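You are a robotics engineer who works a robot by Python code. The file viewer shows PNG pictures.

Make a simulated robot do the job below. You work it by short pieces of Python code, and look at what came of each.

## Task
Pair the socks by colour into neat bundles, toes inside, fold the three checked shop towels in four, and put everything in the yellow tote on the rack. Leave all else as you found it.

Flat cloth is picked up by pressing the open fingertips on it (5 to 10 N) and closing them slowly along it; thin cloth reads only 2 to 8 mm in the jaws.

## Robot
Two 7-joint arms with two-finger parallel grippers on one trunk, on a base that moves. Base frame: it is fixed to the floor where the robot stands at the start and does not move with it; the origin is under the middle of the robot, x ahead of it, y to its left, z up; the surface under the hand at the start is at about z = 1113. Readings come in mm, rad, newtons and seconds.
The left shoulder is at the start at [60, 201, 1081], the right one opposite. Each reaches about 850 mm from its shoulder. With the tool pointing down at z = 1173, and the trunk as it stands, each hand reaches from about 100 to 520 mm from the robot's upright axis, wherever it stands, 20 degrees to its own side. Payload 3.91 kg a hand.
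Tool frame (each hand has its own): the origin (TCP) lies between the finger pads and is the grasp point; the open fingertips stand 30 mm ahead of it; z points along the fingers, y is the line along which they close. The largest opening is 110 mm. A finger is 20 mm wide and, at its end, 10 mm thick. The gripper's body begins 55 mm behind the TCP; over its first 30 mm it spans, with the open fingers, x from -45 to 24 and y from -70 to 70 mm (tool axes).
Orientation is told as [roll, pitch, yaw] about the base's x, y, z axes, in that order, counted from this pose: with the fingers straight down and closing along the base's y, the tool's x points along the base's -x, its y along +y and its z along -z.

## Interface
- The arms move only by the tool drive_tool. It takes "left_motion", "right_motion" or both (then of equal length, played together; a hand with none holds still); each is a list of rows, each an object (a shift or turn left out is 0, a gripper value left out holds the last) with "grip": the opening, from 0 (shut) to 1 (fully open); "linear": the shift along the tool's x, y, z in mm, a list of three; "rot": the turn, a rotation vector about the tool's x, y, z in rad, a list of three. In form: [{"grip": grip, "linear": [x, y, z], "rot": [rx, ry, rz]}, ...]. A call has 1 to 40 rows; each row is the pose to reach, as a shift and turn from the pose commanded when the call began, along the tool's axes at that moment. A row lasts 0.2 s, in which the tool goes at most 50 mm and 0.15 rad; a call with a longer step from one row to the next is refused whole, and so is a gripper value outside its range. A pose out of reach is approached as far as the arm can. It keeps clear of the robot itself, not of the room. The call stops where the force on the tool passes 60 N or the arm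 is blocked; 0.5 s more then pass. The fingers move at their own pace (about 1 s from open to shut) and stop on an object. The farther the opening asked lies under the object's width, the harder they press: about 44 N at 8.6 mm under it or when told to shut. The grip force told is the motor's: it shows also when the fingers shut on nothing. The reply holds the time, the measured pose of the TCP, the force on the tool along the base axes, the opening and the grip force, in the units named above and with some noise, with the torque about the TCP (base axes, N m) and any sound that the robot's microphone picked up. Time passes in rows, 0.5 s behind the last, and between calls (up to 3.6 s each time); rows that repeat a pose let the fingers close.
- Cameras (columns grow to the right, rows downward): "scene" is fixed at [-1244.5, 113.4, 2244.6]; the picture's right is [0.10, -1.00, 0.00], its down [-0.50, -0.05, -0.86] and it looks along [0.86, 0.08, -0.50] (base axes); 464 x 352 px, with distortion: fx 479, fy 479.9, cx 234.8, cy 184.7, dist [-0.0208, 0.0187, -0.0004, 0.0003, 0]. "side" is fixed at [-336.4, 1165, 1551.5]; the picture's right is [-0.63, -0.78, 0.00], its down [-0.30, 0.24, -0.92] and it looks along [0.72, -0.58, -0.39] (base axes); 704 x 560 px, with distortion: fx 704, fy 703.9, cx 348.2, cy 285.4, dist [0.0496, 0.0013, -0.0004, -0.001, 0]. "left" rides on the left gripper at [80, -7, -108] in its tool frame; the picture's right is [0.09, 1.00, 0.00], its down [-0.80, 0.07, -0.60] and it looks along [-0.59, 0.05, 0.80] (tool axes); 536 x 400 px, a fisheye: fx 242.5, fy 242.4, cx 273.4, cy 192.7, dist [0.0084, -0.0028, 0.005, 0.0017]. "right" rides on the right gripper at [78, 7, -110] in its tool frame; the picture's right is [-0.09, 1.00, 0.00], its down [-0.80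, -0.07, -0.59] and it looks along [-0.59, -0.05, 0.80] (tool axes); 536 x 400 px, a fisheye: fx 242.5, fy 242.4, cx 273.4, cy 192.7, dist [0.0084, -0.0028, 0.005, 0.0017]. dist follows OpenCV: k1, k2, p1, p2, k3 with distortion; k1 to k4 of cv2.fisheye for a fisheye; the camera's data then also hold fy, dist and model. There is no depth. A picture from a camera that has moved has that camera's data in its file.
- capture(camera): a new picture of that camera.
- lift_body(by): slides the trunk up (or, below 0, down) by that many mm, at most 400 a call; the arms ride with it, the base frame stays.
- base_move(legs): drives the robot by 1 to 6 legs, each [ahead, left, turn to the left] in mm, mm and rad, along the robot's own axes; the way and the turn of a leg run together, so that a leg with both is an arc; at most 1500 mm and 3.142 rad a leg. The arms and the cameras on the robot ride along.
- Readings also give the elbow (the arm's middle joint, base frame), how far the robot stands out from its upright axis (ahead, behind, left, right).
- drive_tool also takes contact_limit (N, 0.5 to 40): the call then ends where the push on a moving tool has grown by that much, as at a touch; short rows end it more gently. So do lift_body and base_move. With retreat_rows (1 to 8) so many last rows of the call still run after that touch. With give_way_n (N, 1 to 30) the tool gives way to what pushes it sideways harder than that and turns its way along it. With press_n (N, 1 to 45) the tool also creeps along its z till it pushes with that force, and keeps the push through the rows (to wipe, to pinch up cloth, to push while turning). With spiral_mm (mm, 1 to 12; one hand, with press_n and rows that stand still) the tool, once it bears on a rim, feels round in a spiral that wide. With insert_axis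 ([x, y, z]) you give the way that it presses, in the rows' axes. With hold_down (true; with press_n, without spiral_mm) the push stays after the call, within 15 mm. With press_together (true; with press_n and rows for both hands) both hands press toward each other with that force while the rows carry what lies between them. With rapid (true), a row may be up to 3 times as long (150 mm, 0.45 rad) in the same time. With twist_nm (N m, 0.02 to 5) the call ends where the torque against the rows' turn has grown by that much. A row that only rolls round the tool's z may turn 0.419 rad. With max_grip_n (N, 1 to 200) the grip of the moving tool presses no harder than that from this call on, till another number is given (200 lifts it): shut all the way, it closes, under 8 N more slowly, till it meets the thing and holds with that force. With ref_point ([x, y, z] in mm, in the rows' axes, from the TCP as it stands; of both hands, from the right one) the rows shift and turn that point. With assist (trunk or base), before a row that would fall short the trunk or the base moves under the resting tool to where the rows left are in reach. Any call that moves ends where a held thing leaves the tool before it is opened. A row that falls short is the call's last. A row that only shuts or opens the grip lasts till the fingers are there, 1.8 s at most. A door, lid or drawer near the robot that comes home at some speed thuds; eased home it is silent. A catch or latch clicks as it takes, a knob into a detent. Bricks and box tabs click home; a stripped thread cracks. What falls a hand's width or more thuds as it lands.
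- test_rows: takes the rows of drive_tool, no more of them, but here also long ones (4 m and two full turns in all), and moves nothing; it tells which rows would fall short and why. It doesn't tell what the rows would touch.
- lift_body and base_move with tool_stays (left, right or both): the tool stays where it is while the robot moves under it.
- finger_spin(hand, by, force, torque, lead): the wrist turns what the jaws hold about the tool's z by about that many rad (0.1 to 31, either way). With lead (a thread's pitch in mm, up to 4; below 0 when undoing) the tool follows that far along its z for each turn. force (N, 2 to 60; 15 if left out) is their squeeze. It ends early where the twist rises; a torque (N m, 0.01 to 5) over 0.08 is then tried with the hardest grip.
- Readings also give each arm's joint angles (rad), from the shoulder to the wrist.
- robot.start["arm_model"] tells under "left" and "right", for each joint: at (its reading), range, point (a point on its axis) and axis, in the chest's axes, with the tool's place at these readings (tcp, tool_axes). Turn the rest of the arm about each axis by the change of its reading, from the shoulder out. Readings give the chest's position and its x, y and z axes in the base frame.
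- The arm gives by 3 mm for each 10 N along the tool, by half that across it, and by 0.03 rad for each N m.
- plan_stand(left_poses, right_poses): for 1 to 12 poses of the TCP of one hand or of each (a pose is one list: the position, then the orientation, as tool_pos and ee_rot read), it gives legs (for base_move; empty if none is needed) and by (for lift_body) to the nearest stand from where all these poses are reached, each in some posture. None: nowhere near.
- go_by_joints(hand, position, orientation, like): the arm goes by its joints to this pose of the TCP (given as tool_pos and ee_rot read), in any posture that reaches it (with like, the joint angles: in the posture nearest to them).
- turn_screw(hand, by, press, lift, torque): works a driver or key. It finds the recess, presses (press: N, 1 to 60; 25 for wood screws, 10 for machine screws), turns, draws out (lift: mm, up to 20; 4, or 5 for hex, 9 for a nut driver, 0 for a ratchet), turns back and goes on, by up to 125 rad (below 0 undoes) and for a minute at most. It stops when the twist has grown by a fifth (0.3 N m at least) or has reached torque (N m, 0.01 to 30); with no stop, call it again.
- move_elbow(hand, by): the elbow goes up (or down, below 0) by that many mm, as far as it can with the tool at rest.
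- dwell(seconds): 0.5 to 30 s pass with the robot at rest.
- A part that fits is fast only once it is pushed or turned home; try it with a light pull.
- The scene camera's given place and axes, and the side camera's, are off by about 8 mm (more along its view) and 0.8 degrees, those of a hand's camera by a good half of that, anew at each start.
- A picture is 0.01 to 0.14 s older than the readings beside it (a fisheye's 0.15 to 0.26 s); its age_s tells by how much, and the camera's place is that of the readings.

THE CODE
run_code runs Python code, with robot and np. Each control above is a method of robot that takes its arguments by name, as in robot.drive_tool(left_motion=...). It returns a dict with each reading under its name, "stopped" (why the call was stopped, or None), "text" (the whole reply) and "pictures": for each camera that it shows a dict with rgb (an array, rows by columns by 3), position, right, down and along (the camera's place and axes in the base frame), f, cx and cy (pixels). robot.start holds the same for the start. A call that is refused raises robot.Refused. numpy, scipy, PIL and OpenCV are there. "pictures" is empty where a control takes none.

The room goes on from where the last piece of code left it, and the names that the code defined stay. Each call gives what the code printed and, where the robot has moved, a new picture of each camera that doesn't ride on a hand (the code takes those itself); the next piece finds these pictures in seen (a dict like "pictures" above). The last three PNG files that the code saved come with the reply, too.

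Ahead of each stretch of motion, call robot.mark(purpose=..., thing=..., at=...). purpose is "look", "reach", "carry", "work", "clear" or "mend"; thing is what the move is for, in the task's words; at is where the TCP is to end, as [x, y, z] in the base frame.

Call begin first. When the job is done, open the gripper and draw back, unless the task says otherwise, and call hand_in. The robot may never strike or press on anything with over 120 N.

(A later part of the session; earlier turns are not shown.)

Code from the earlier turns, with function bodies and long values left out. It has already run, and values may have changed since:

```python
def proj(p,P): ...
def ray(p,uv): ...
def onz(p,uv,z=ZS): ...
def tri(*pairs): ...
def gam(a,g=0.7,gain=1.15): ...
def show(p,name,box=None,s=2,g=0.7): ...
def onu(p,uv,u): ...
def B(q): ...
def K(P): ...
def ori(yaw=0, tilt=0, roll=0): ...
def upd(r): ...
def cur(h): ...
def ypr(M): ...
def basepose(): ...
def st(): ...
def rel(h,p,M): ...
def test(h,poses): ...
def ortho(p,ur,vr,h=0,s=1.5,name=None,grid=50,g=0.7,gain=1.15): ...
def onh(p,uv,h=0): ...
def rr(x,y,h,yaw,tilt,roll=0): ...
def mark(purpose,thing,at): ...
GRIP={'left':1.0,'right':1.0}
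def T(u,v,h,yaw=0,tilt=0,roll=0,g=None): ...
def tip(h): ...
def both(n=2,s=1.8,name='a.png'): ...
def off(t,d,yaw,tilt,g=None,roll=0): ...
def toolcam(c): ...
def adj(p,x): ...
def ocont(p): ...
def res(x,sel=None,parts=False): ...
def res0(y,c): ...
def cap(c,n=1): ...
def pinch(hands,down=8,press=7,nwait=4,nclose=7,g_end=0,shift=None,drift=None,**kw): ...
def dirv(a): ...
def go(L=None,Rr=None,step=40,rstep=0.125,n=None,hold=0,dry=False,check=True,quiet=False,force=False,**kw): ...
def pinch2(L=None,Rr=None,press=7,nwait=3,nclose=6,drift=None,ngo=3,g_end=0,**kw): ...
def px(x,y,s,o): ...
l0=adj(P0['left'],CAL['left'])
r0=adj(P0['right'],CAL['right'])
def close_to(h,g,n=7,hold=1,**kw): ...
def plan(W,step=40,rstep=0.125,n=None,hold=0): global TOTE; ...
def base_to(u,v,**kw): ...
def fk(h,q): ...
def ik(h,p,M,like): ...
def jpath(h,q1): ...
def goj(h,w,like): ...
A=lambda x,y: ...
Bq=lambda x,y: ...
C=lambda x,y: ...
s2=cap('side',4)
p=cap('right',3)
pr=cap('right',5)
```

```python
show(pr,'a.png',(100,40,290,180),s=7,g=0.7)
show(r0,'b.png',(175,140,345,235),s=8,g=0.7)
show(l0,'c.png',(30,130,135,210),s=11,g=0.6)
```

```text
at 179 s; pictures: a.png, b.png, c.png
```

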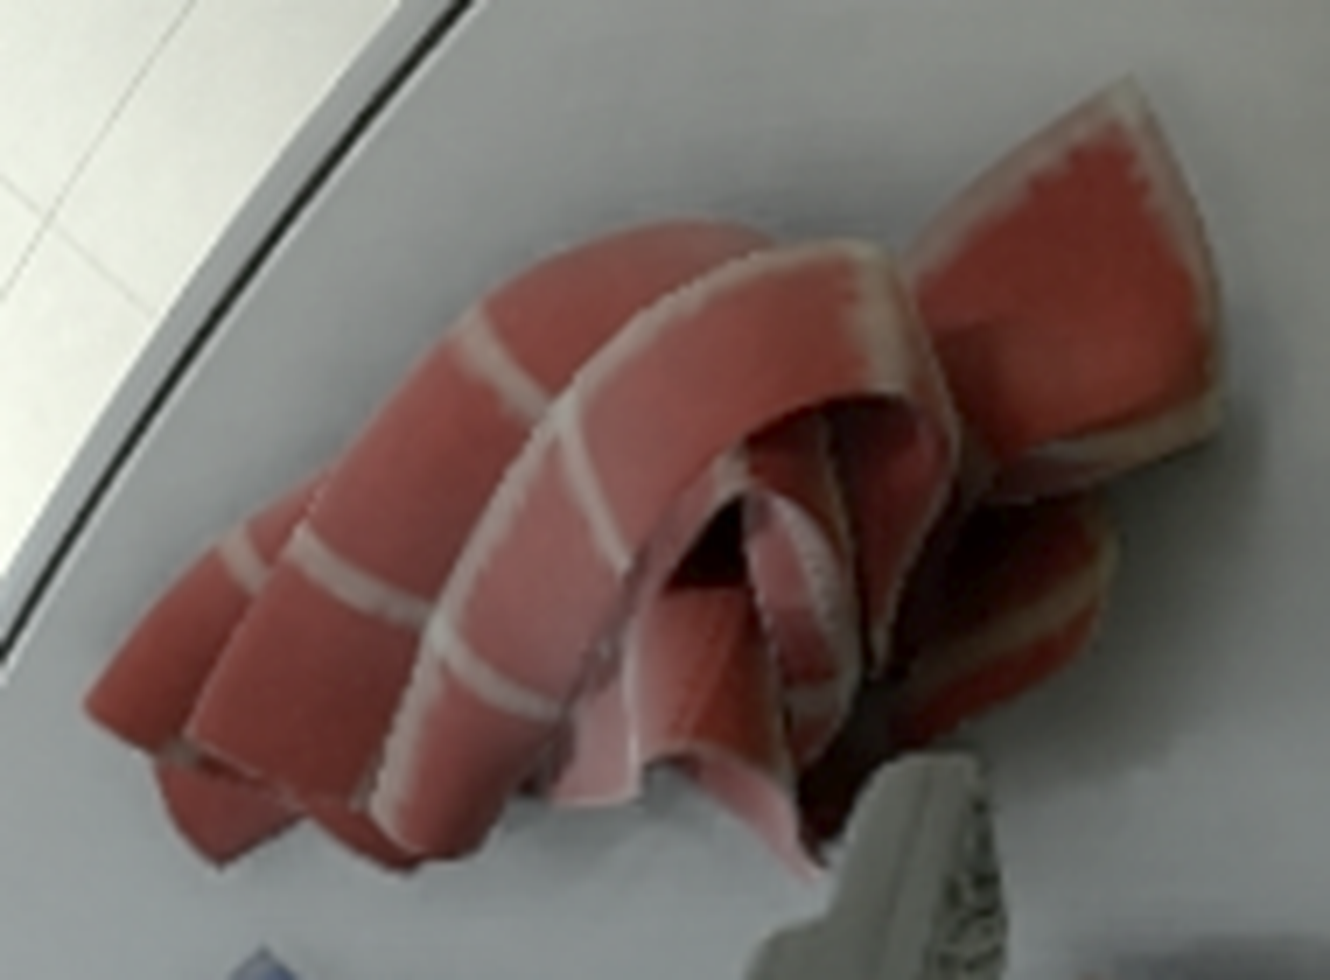

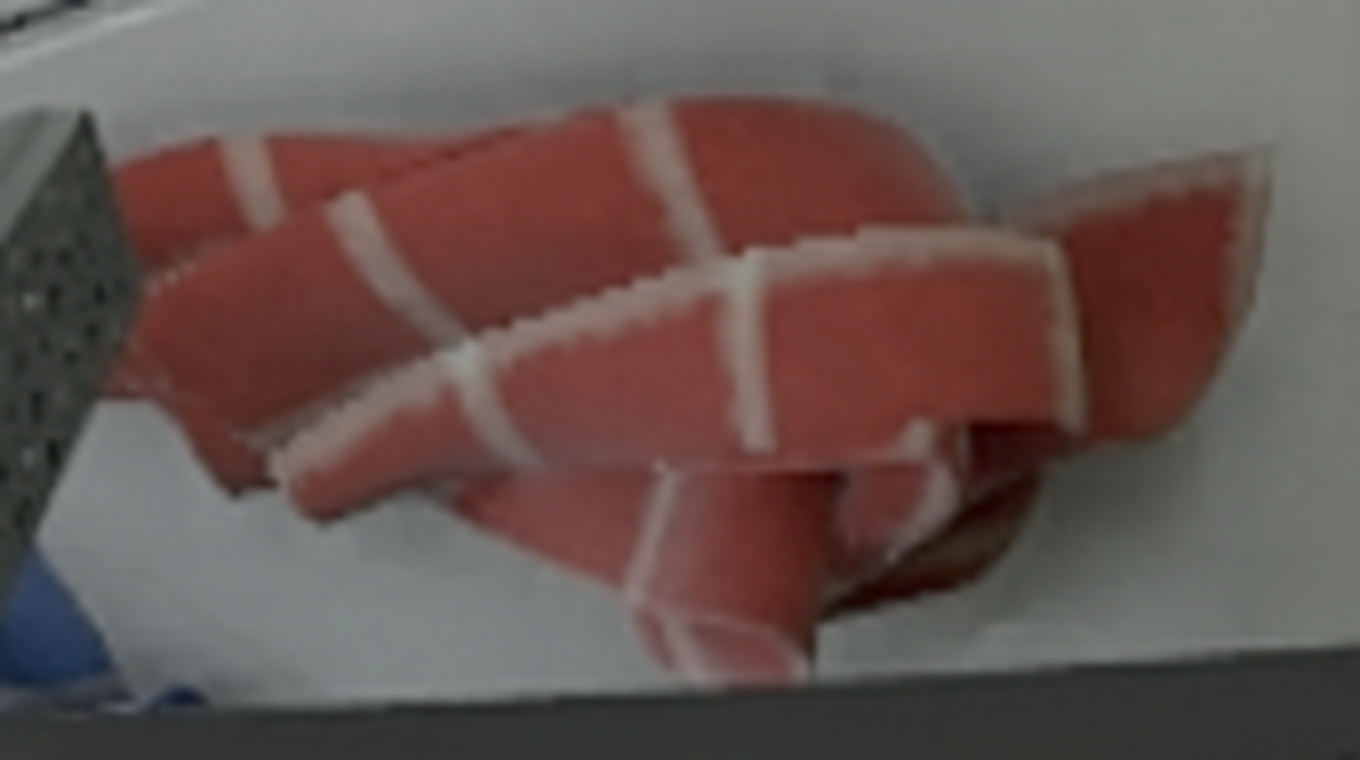

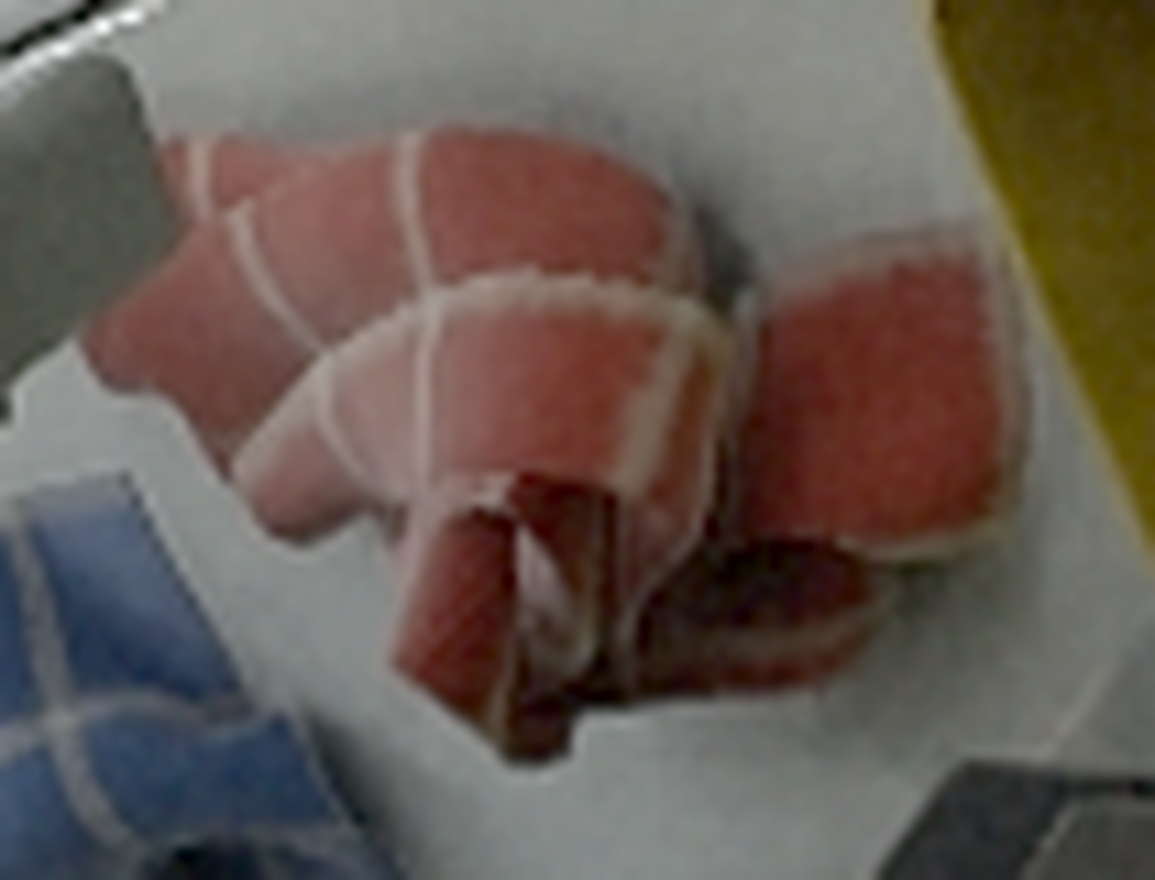

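```python
A=lambda x,y:(pr,px(x,y,7,(100,40))); Bq=lambda x,y:(r0,px(x,y,8,(175,140))); C=lambda x,y:(l0,px(x,y,11,(30,130)))
for nm,prs in dict(corner=[A(1130,75),Bq(1272,148),C(992,222)],e1=[A(1220,420),C(1018,530)],e2=[A(905,265),Bq(1005,212)],n1=[A(565,420),Bq(745,268),C(430,305)],n2=[A(437,640),Bq(462,358),C(322,372)],n0=[A(870,262),Bq(1050,250),C(685,318)]).items():
    X,e=tri(*prs); print(nm,np.round(K(X)),np.round(e,1))
ortho(pr,(320,560),(-220,100),h=5,s=3.5,grid=20,name='c.png')
```

```text
corner [394.  21.   0.] [0.5 0.9 1.3]
e1 [444.  -3.  -3.] [0.8 0.8]
e2 [394. -23.  -2.] [0.4 0.4]
n1 [374. -60.  31.] [1.1 1.1 0.3]
n2 [ 383. -109.   20.] [1.4 0.6 0.9]
n0 [388. -17.  25.] [0.4 1.3 0.9]
at 179 s; pictures: c.png
```

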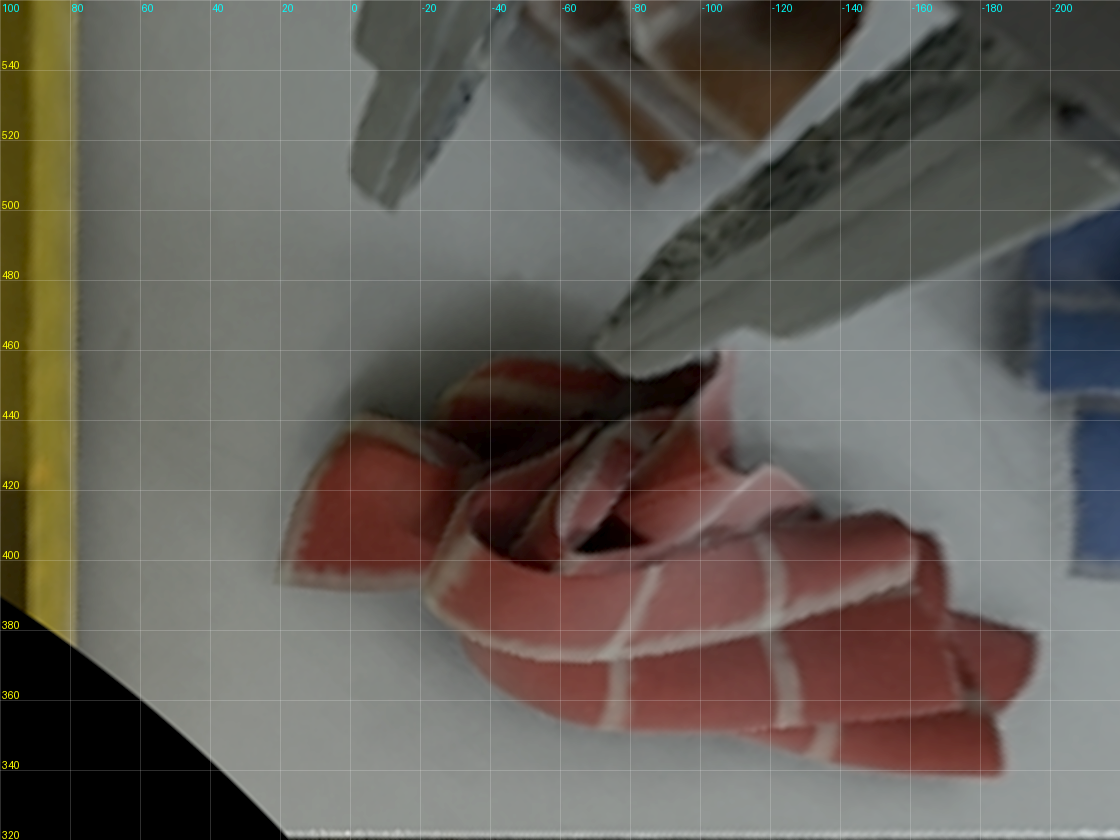

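```python
go(None,[T(415,2,70,15,0,g=28),T(407.5,6,24,42,0,g=25)],step=30,quiet=True)
p=cap('right',4); show(p,'a.png',(130,40,400,240),s=5,g=0.7)
ortho(p,(350,470),(-60,60),h=1,s=7,grid=10,name='c.png'); print(tip('right'))
```

```text
[407.410479     6.38761329  23.9       ]
at 182 s; pictures: scene, side, a.png, c.png
```

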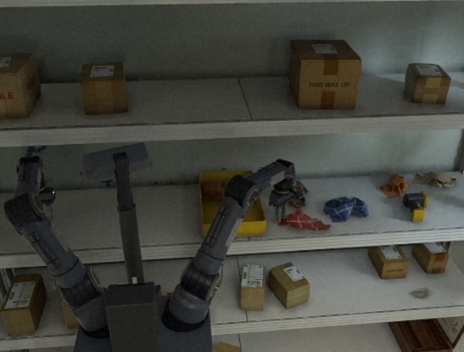

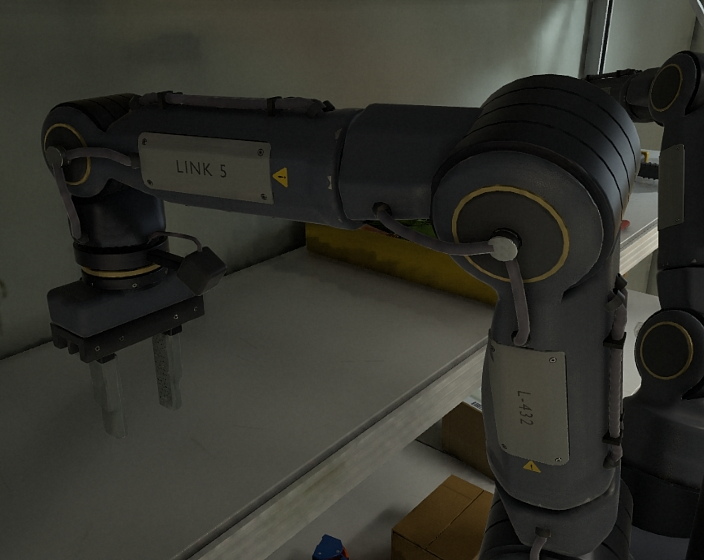

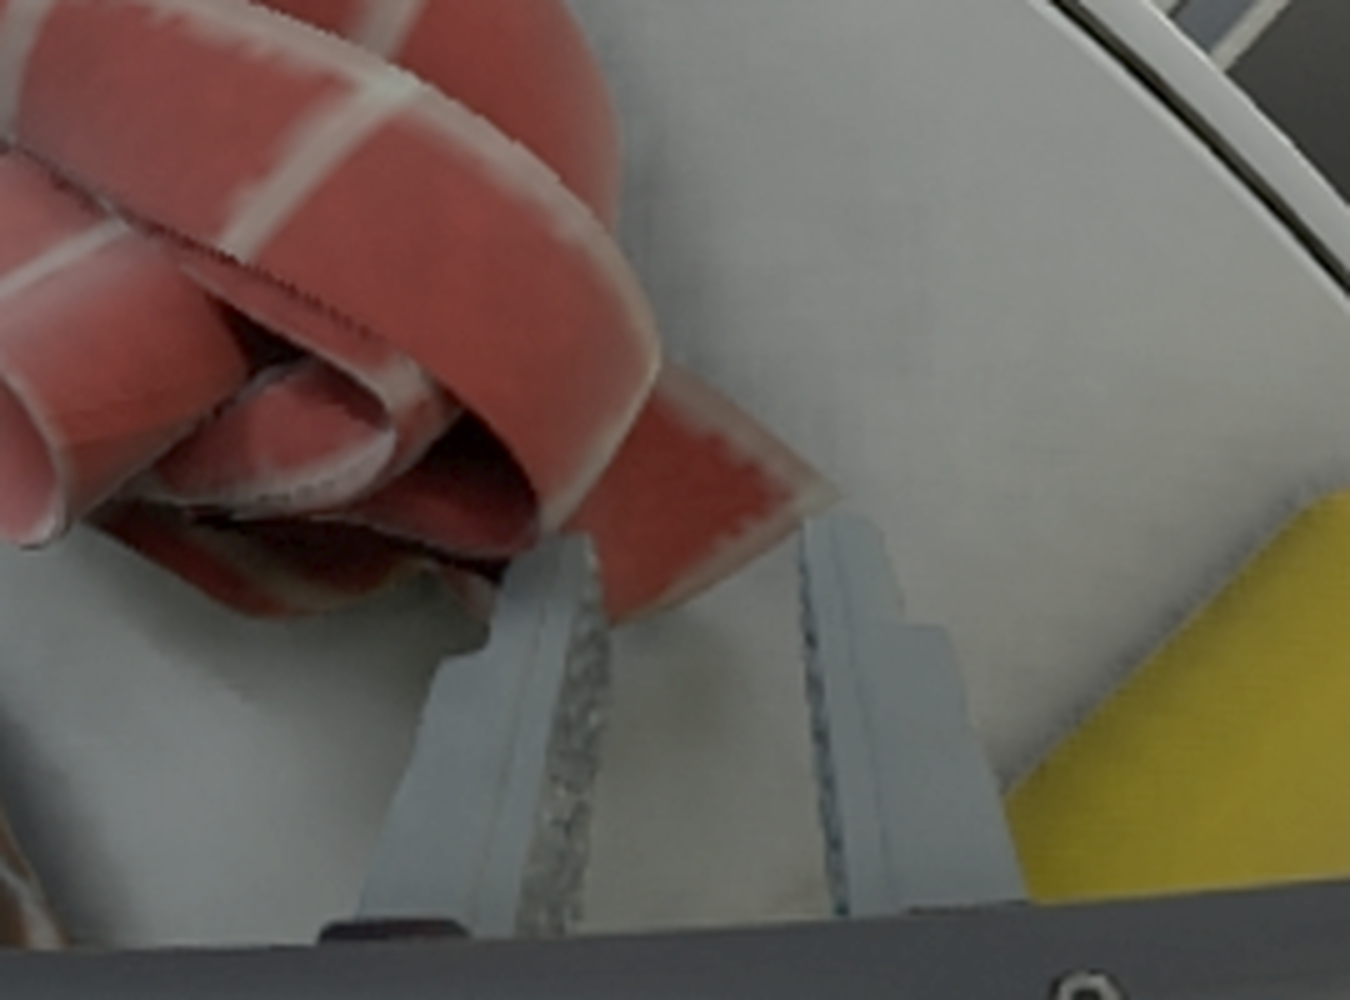

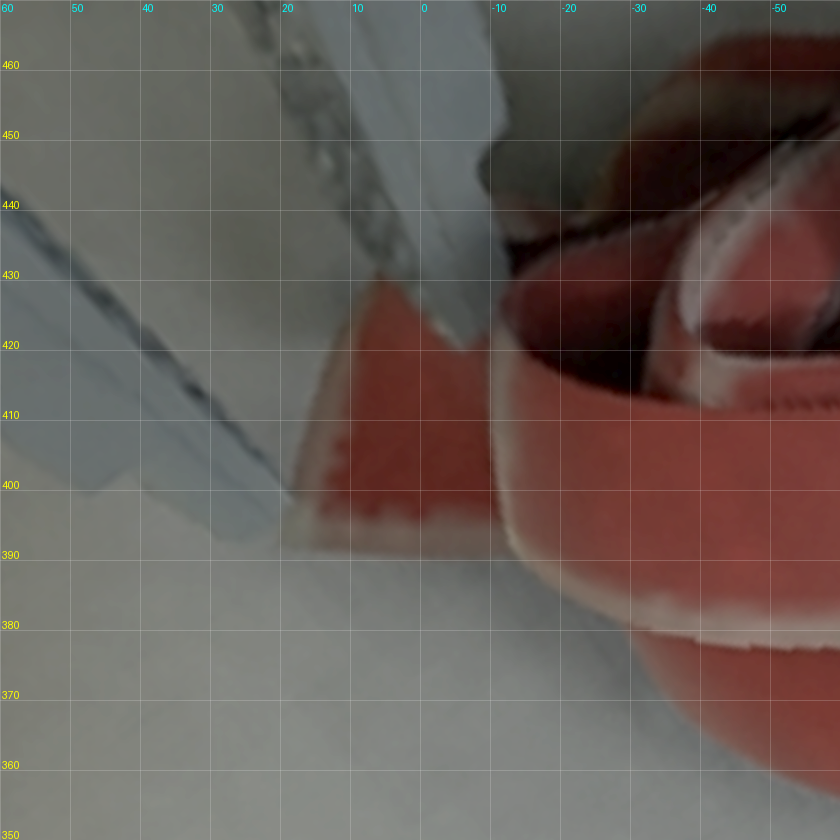

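```python
r=pinch2(None,T(405,6.5,4,43,0),press=7,nclose=5)
p=cap('right',4); show(p,'a.png',(130,40,400,240),s=5,g=0.7)
```

```text
left tcp [379.8 929.1 130.4] ytr [-0.1 -0.1  0.2] gap 43.7 gf 0.0 F [ 0.   0.  -0.2] elbow [ 72. 869. 344.] q [ 0.29 -0.01  0.1   1.54 -0.35  1.54 -0.19]
right tcp [405.6   6.2  32.5] ytr [43.1 -0.3 -0.3] gap 0.0 gf 33.9 F [ 0.3 -0.6  7.1] elbow [168. 198. 312.] q [ 0.45  0.32 -0.27  1.28 -0.19  1.33 -1.43]
base [ 1.33970e+01  5.52783e+02 -2.00000e-03] t 186.0 trunk [-583.0, 7.0] stopped None
tips {'right_motion': array([405.6,   5.9,   2.5])}
at 186 s; pictures: scene, side, a.png
```

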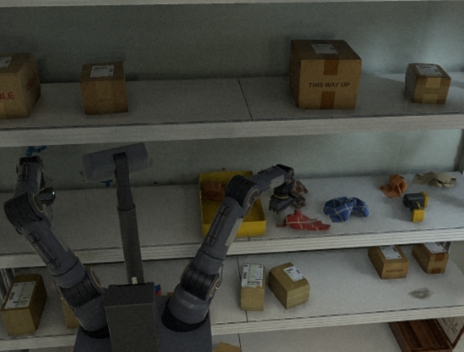

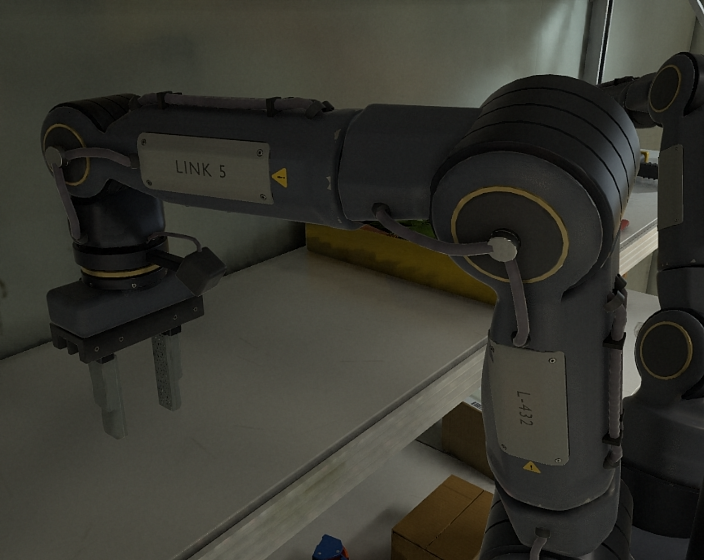

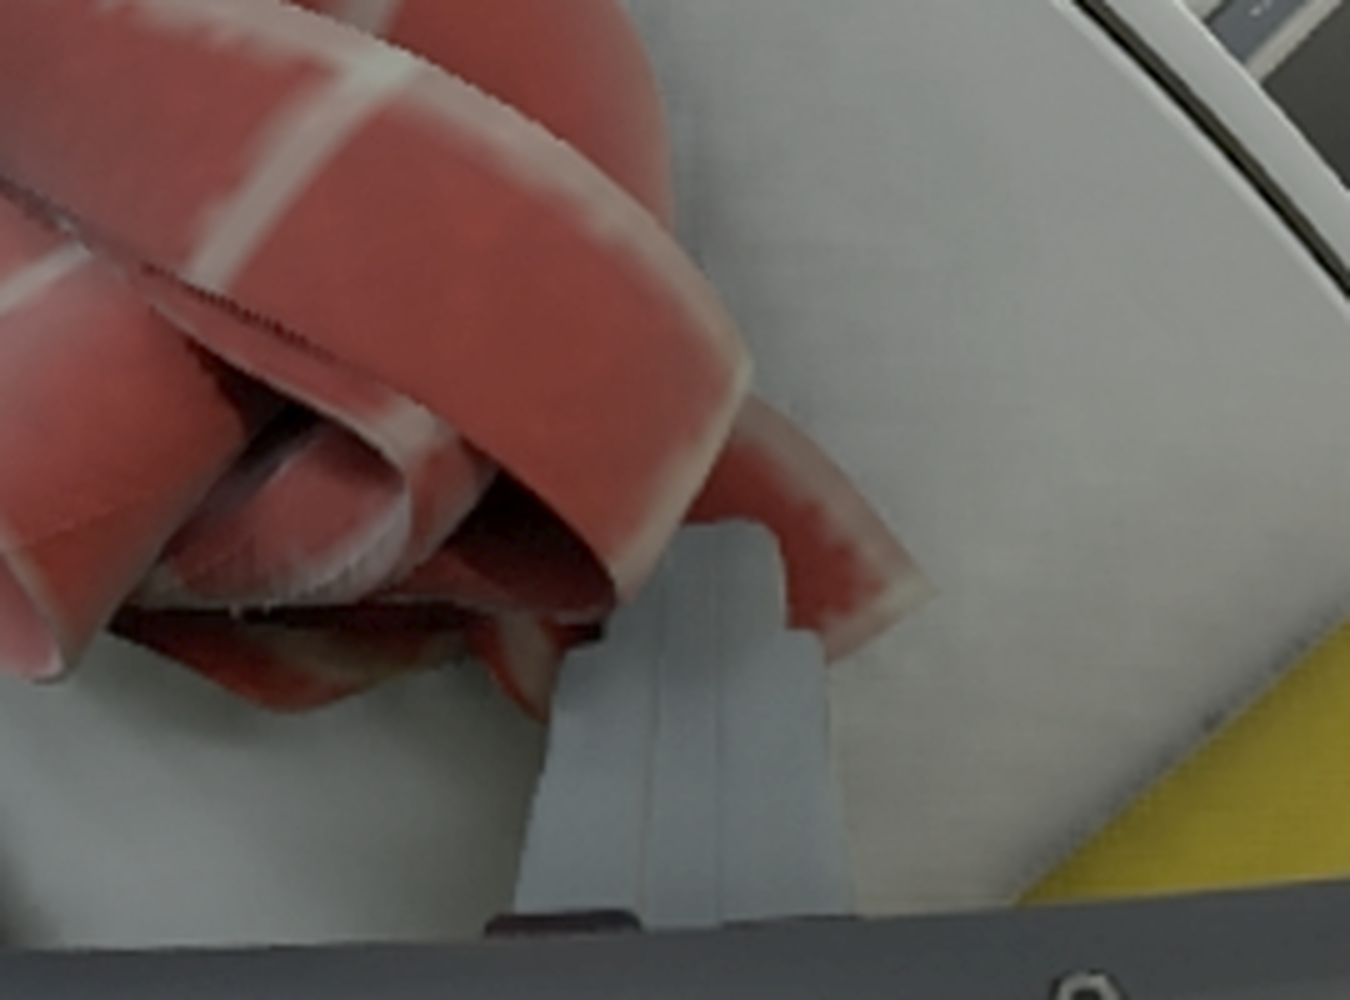

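```python
ortho(p,(350,470),(-60,60),h=1,s=7,grid=10,name='b.png')
mark('mend','red towel corner',(403,14,32))
go(None,[T(405,7,13,43,0,g=6),T(403,12,16,43,0,g=22)],n=4,hold=1,quiet=True)
p=cap('right',4); show(p,'a.png',(130,40,400,240),s=5,g=0.7)
ortho(p,(350,470),(-60,60),h=1,s=7,grid=10,name='c.png'); print(tip('right'))
```

```text
[402.82234045  12.54064517  14.00051   ]
at 187 s; pictures: scene, side, b.png, a.png, c.png
```

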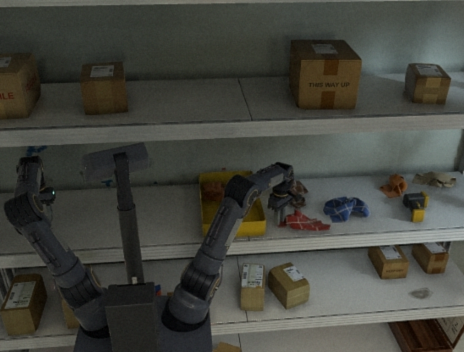

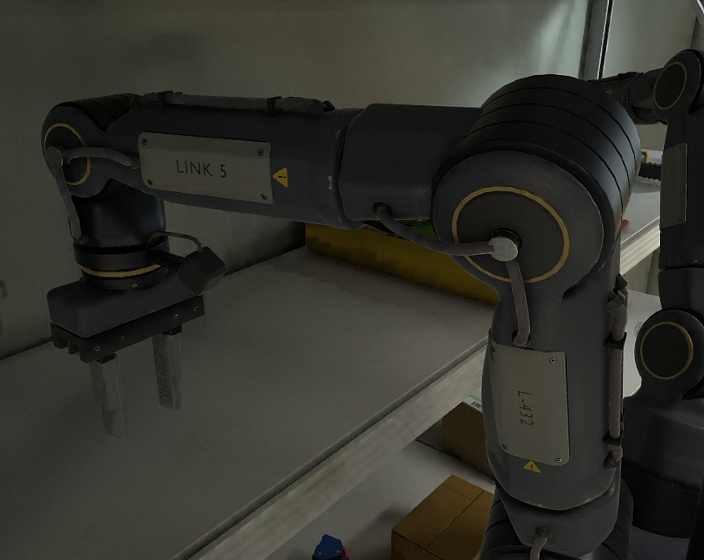

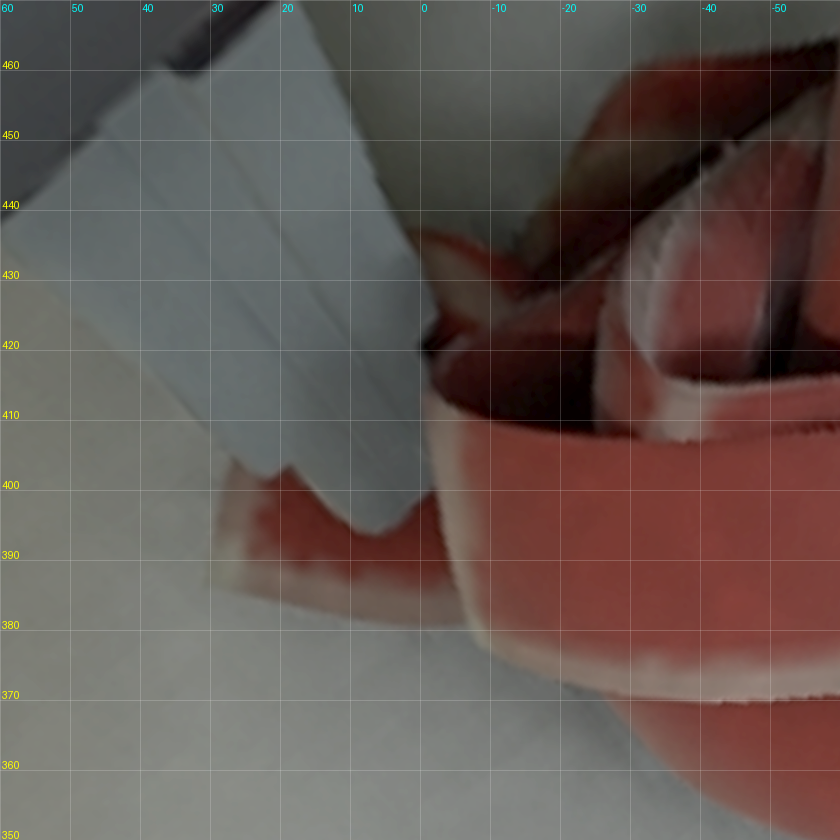

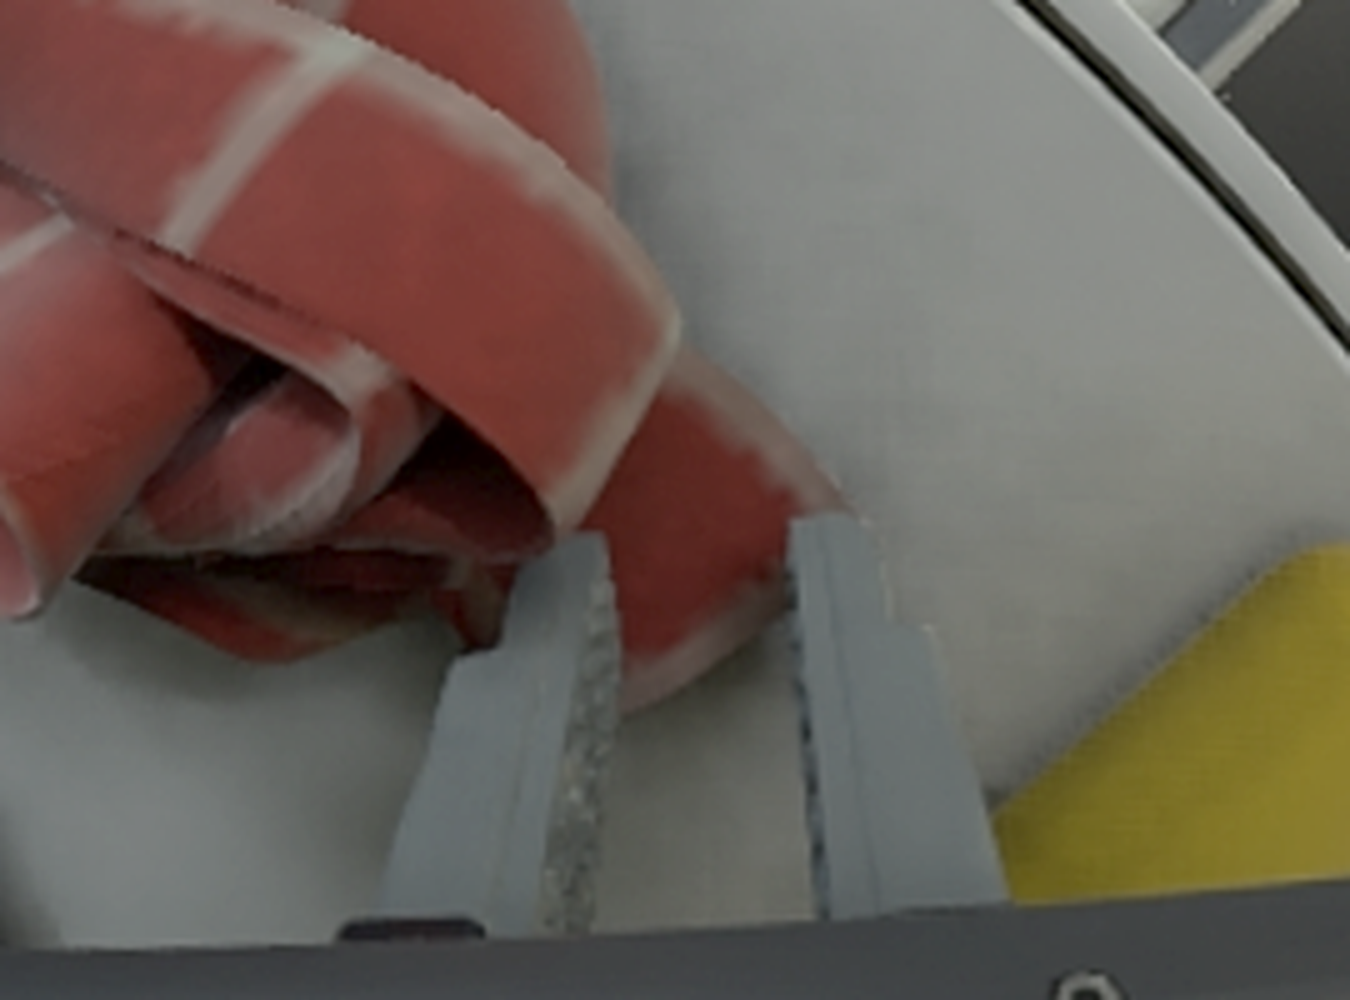

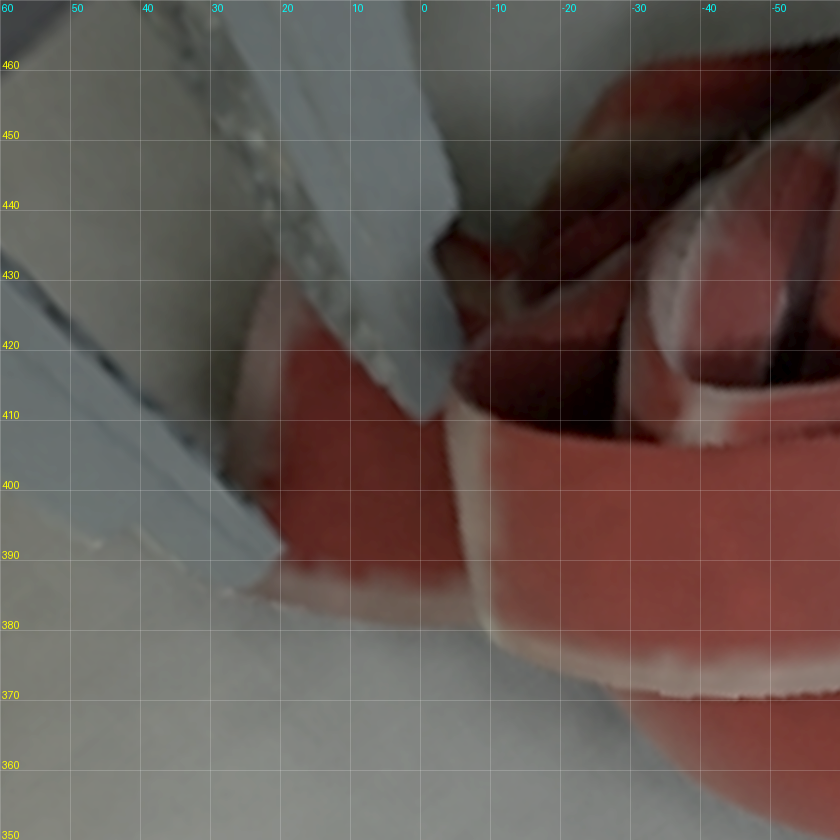

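```python
c=np.array([386,30.,0])+17.5*dirv(-45)
r=pinch2(None,T(c[0],c[1],3,45,0,-1.0,g=21),press=8,nclose=5,ngo=2)
p=cap('right',4); show(p,'a.png',(130,40,400,240),s=5,g=0.7)
```

```text
left tcp [379.7 929.3 130.4] ytr [-0.1 -0.1  0.2] gap 43.7 gf 0.1 F [ 0.3 -0.1 -0.2] elbow [ 72. 869. 344.] q [ 0.29 -0.01  0.1   1.54 -0.35  1.54 -0.19]
right tcp [398.1  18.   32.4] ytr [45.   0.2 -1.4] gap 0.0 gf 34.1 F [ 0.2 -0.6  8.5] elbow [154. 204. 320.] q [ 0.44  0.26 -0.26  1.36 -0.21  1.28 -1.44]
base [ 1.34950e+01  5.52762e+02 -2.00000e-03] t 191.4 trunk [-583.0, 7.0] stopped None
tips {'right_motion': array([398.7,  17.6,   2.4])}
at 191 s; pictures: scene, side, a.png
```

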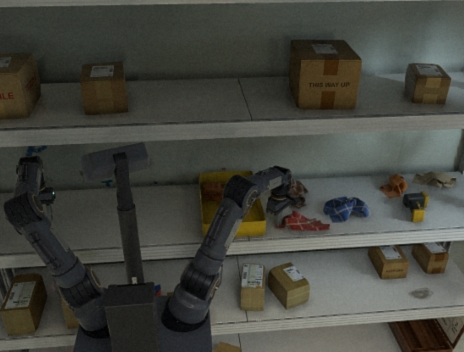

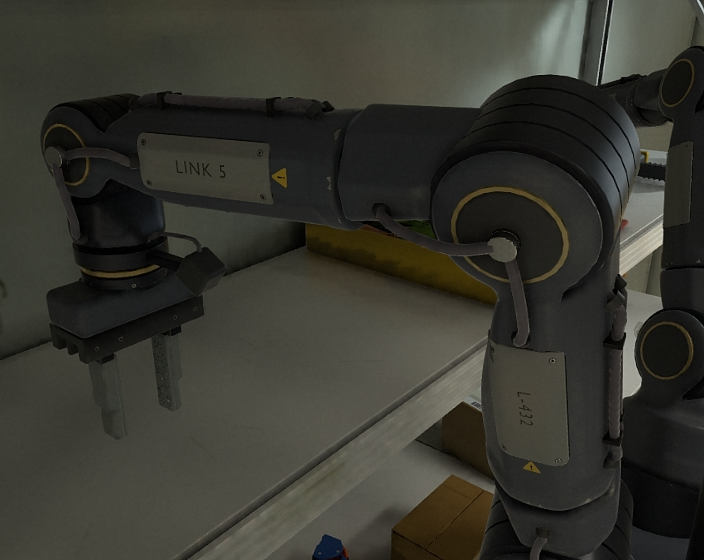

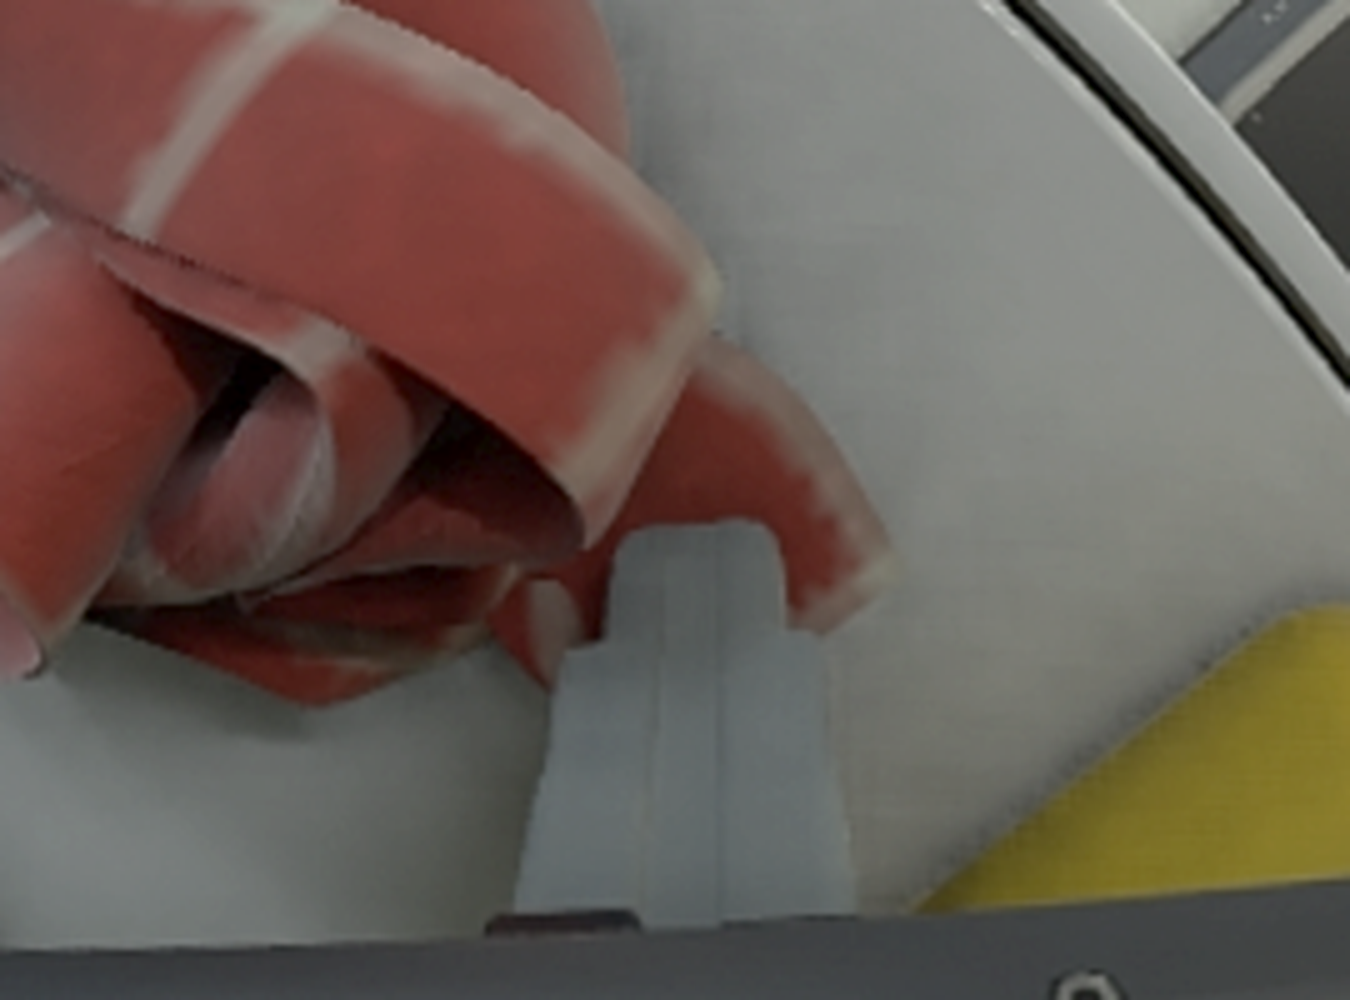

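```python
go(None,[T(399,18,16,47,0,g=8),T(410,20,28,80,0,g=44)],n=7,hold=0,quiet=True)
p=cap('right',4); show(p,'a.png',(130,40,400,240),s=5,g=0.7)
ortho(p,(350,470),(-60,60),h=2,s=7,grid=10,name='c.png'); st()
```

```text
left tcp [379.7 928.8 130.7] ytr [-0.1 -0.1  0.2] gap 43.7 gf 0.1 F [-0.2  0.2 -0.1] elbow [ 72. 869. 344.] q [ 0.29 -0.01  0.1   1.54 -0.35  1.55 -0.19]
right tcp [410.   20.   55.4] ytr [80.  -0.1  0.6] gap 47.3 gf 0.1 F [-0.7 -0.5  1.6] elbow [160. 199. 315.] q [ 0.48  0.29 -0.17  1.25 -0.24  1.4  -2.01]
base [ 1.33970e+01  5.52783e+02 -2.00000e-03] t 193.8 trunk [-583.0, 7.0] stopped None
at 194 s; pictures: scene, side, a.png, c.png
```

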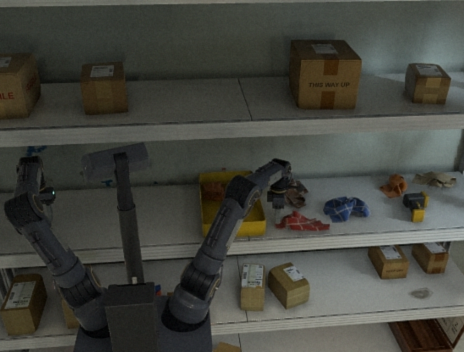

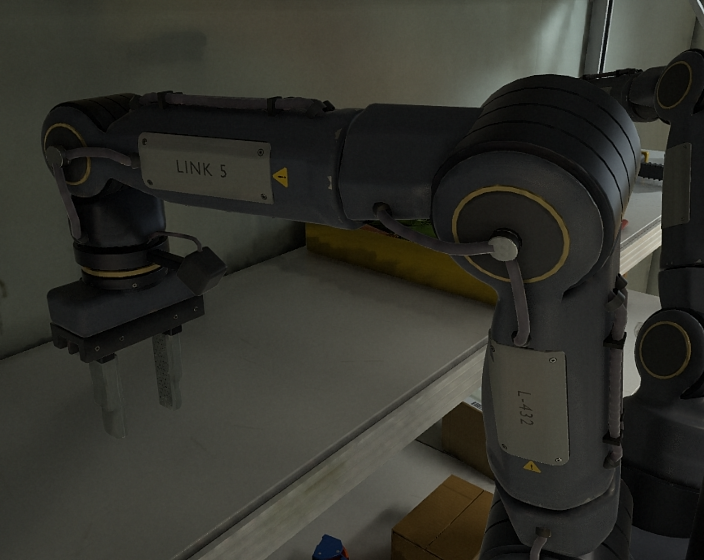

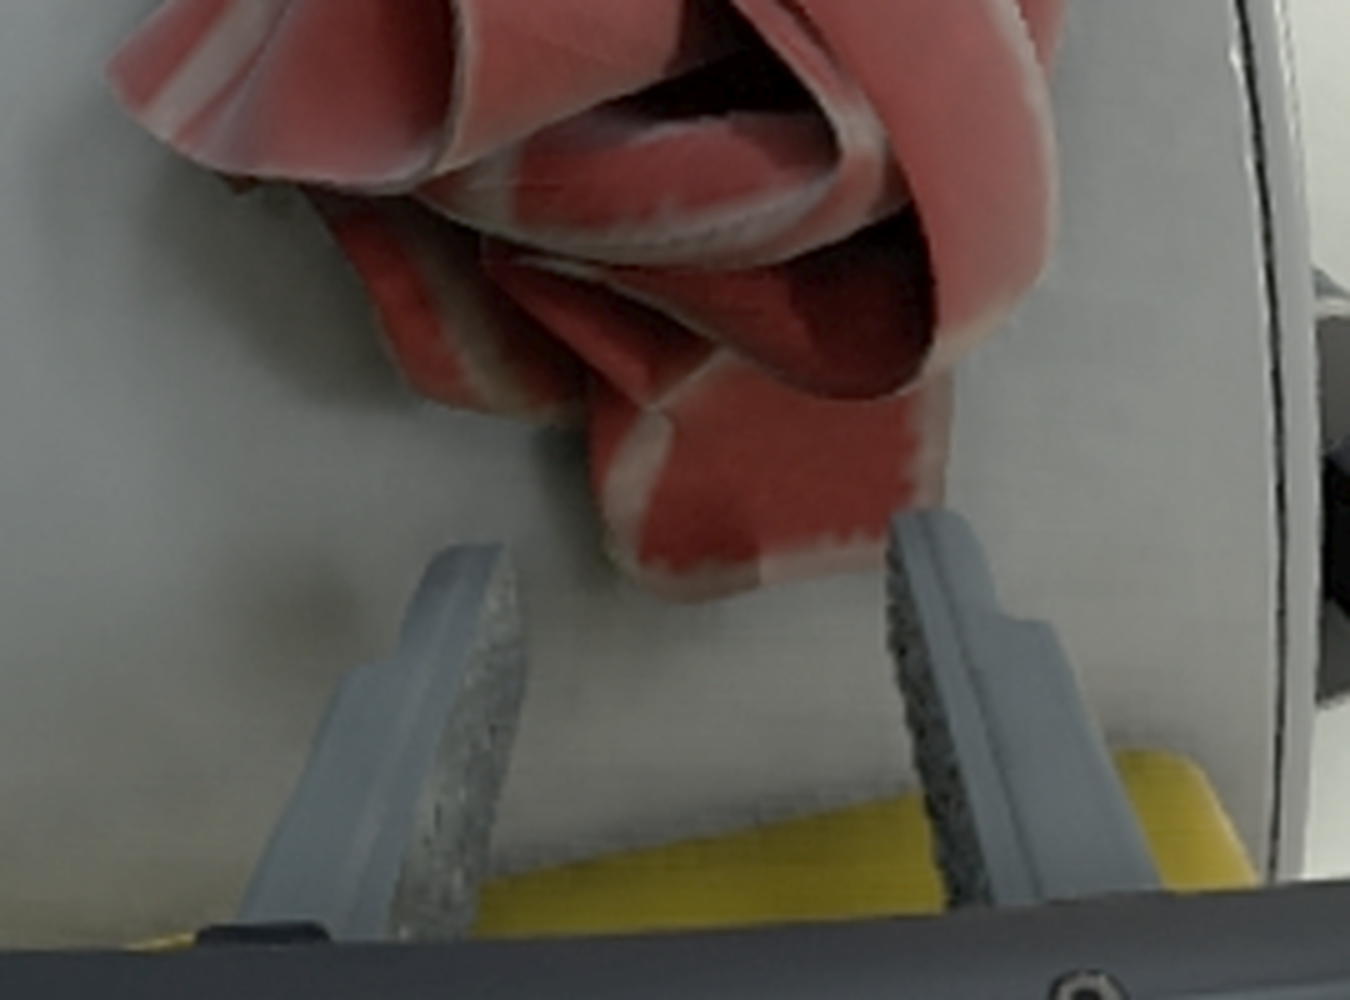

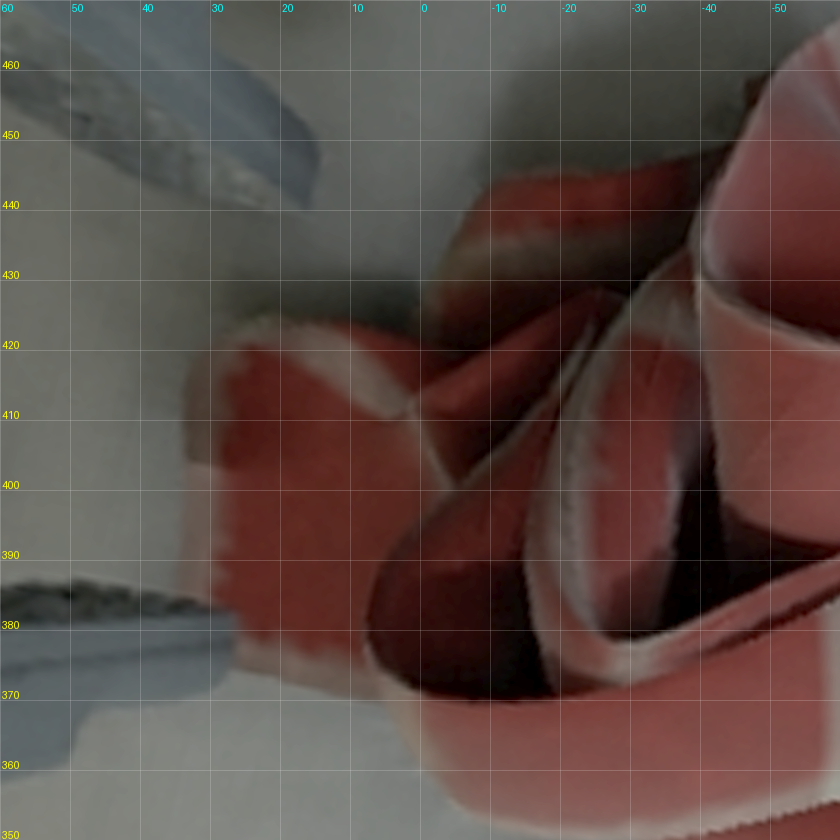

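```python
r=pinch2(None,T(408.5,26,3,87,0,0,g=42),press=7,nclose=7,ngo=3)
p=cap('right',4); show(p,'a.png',(130,40,400,240),s=5,g=0.7)
```

```text
left tcp [379.7 929.2 130.5] ytr [-0.1 -0.1  0.2] gap 43.7 gf 0.1 F [-0.1 -0.3 -0.3] elbow [ 72. 869. 344.] q [ 0.29 -0.01  0.1   1.54 -0.35  1.55 -0.19]
right tcp [408.8  26.1  31.7] ytr [87.   0.1 -0.1] gap 7.3 gf 5.6 F [-0.8 -0.3  6.9] elbow [159. 197. 315.] q [ 0.49  0.29 -0.16  1.33 -0.24  1.32 -2.12]
base [ 1.33970e+01  5.52783e+02 -2.00000e-03] t 202.3 trunk [-583.0, 7.0] stopped None
tips {'right_motion': array([408.8,  26.2,   1.7])}
at 202 s; pictures: scene, side, a.png
```

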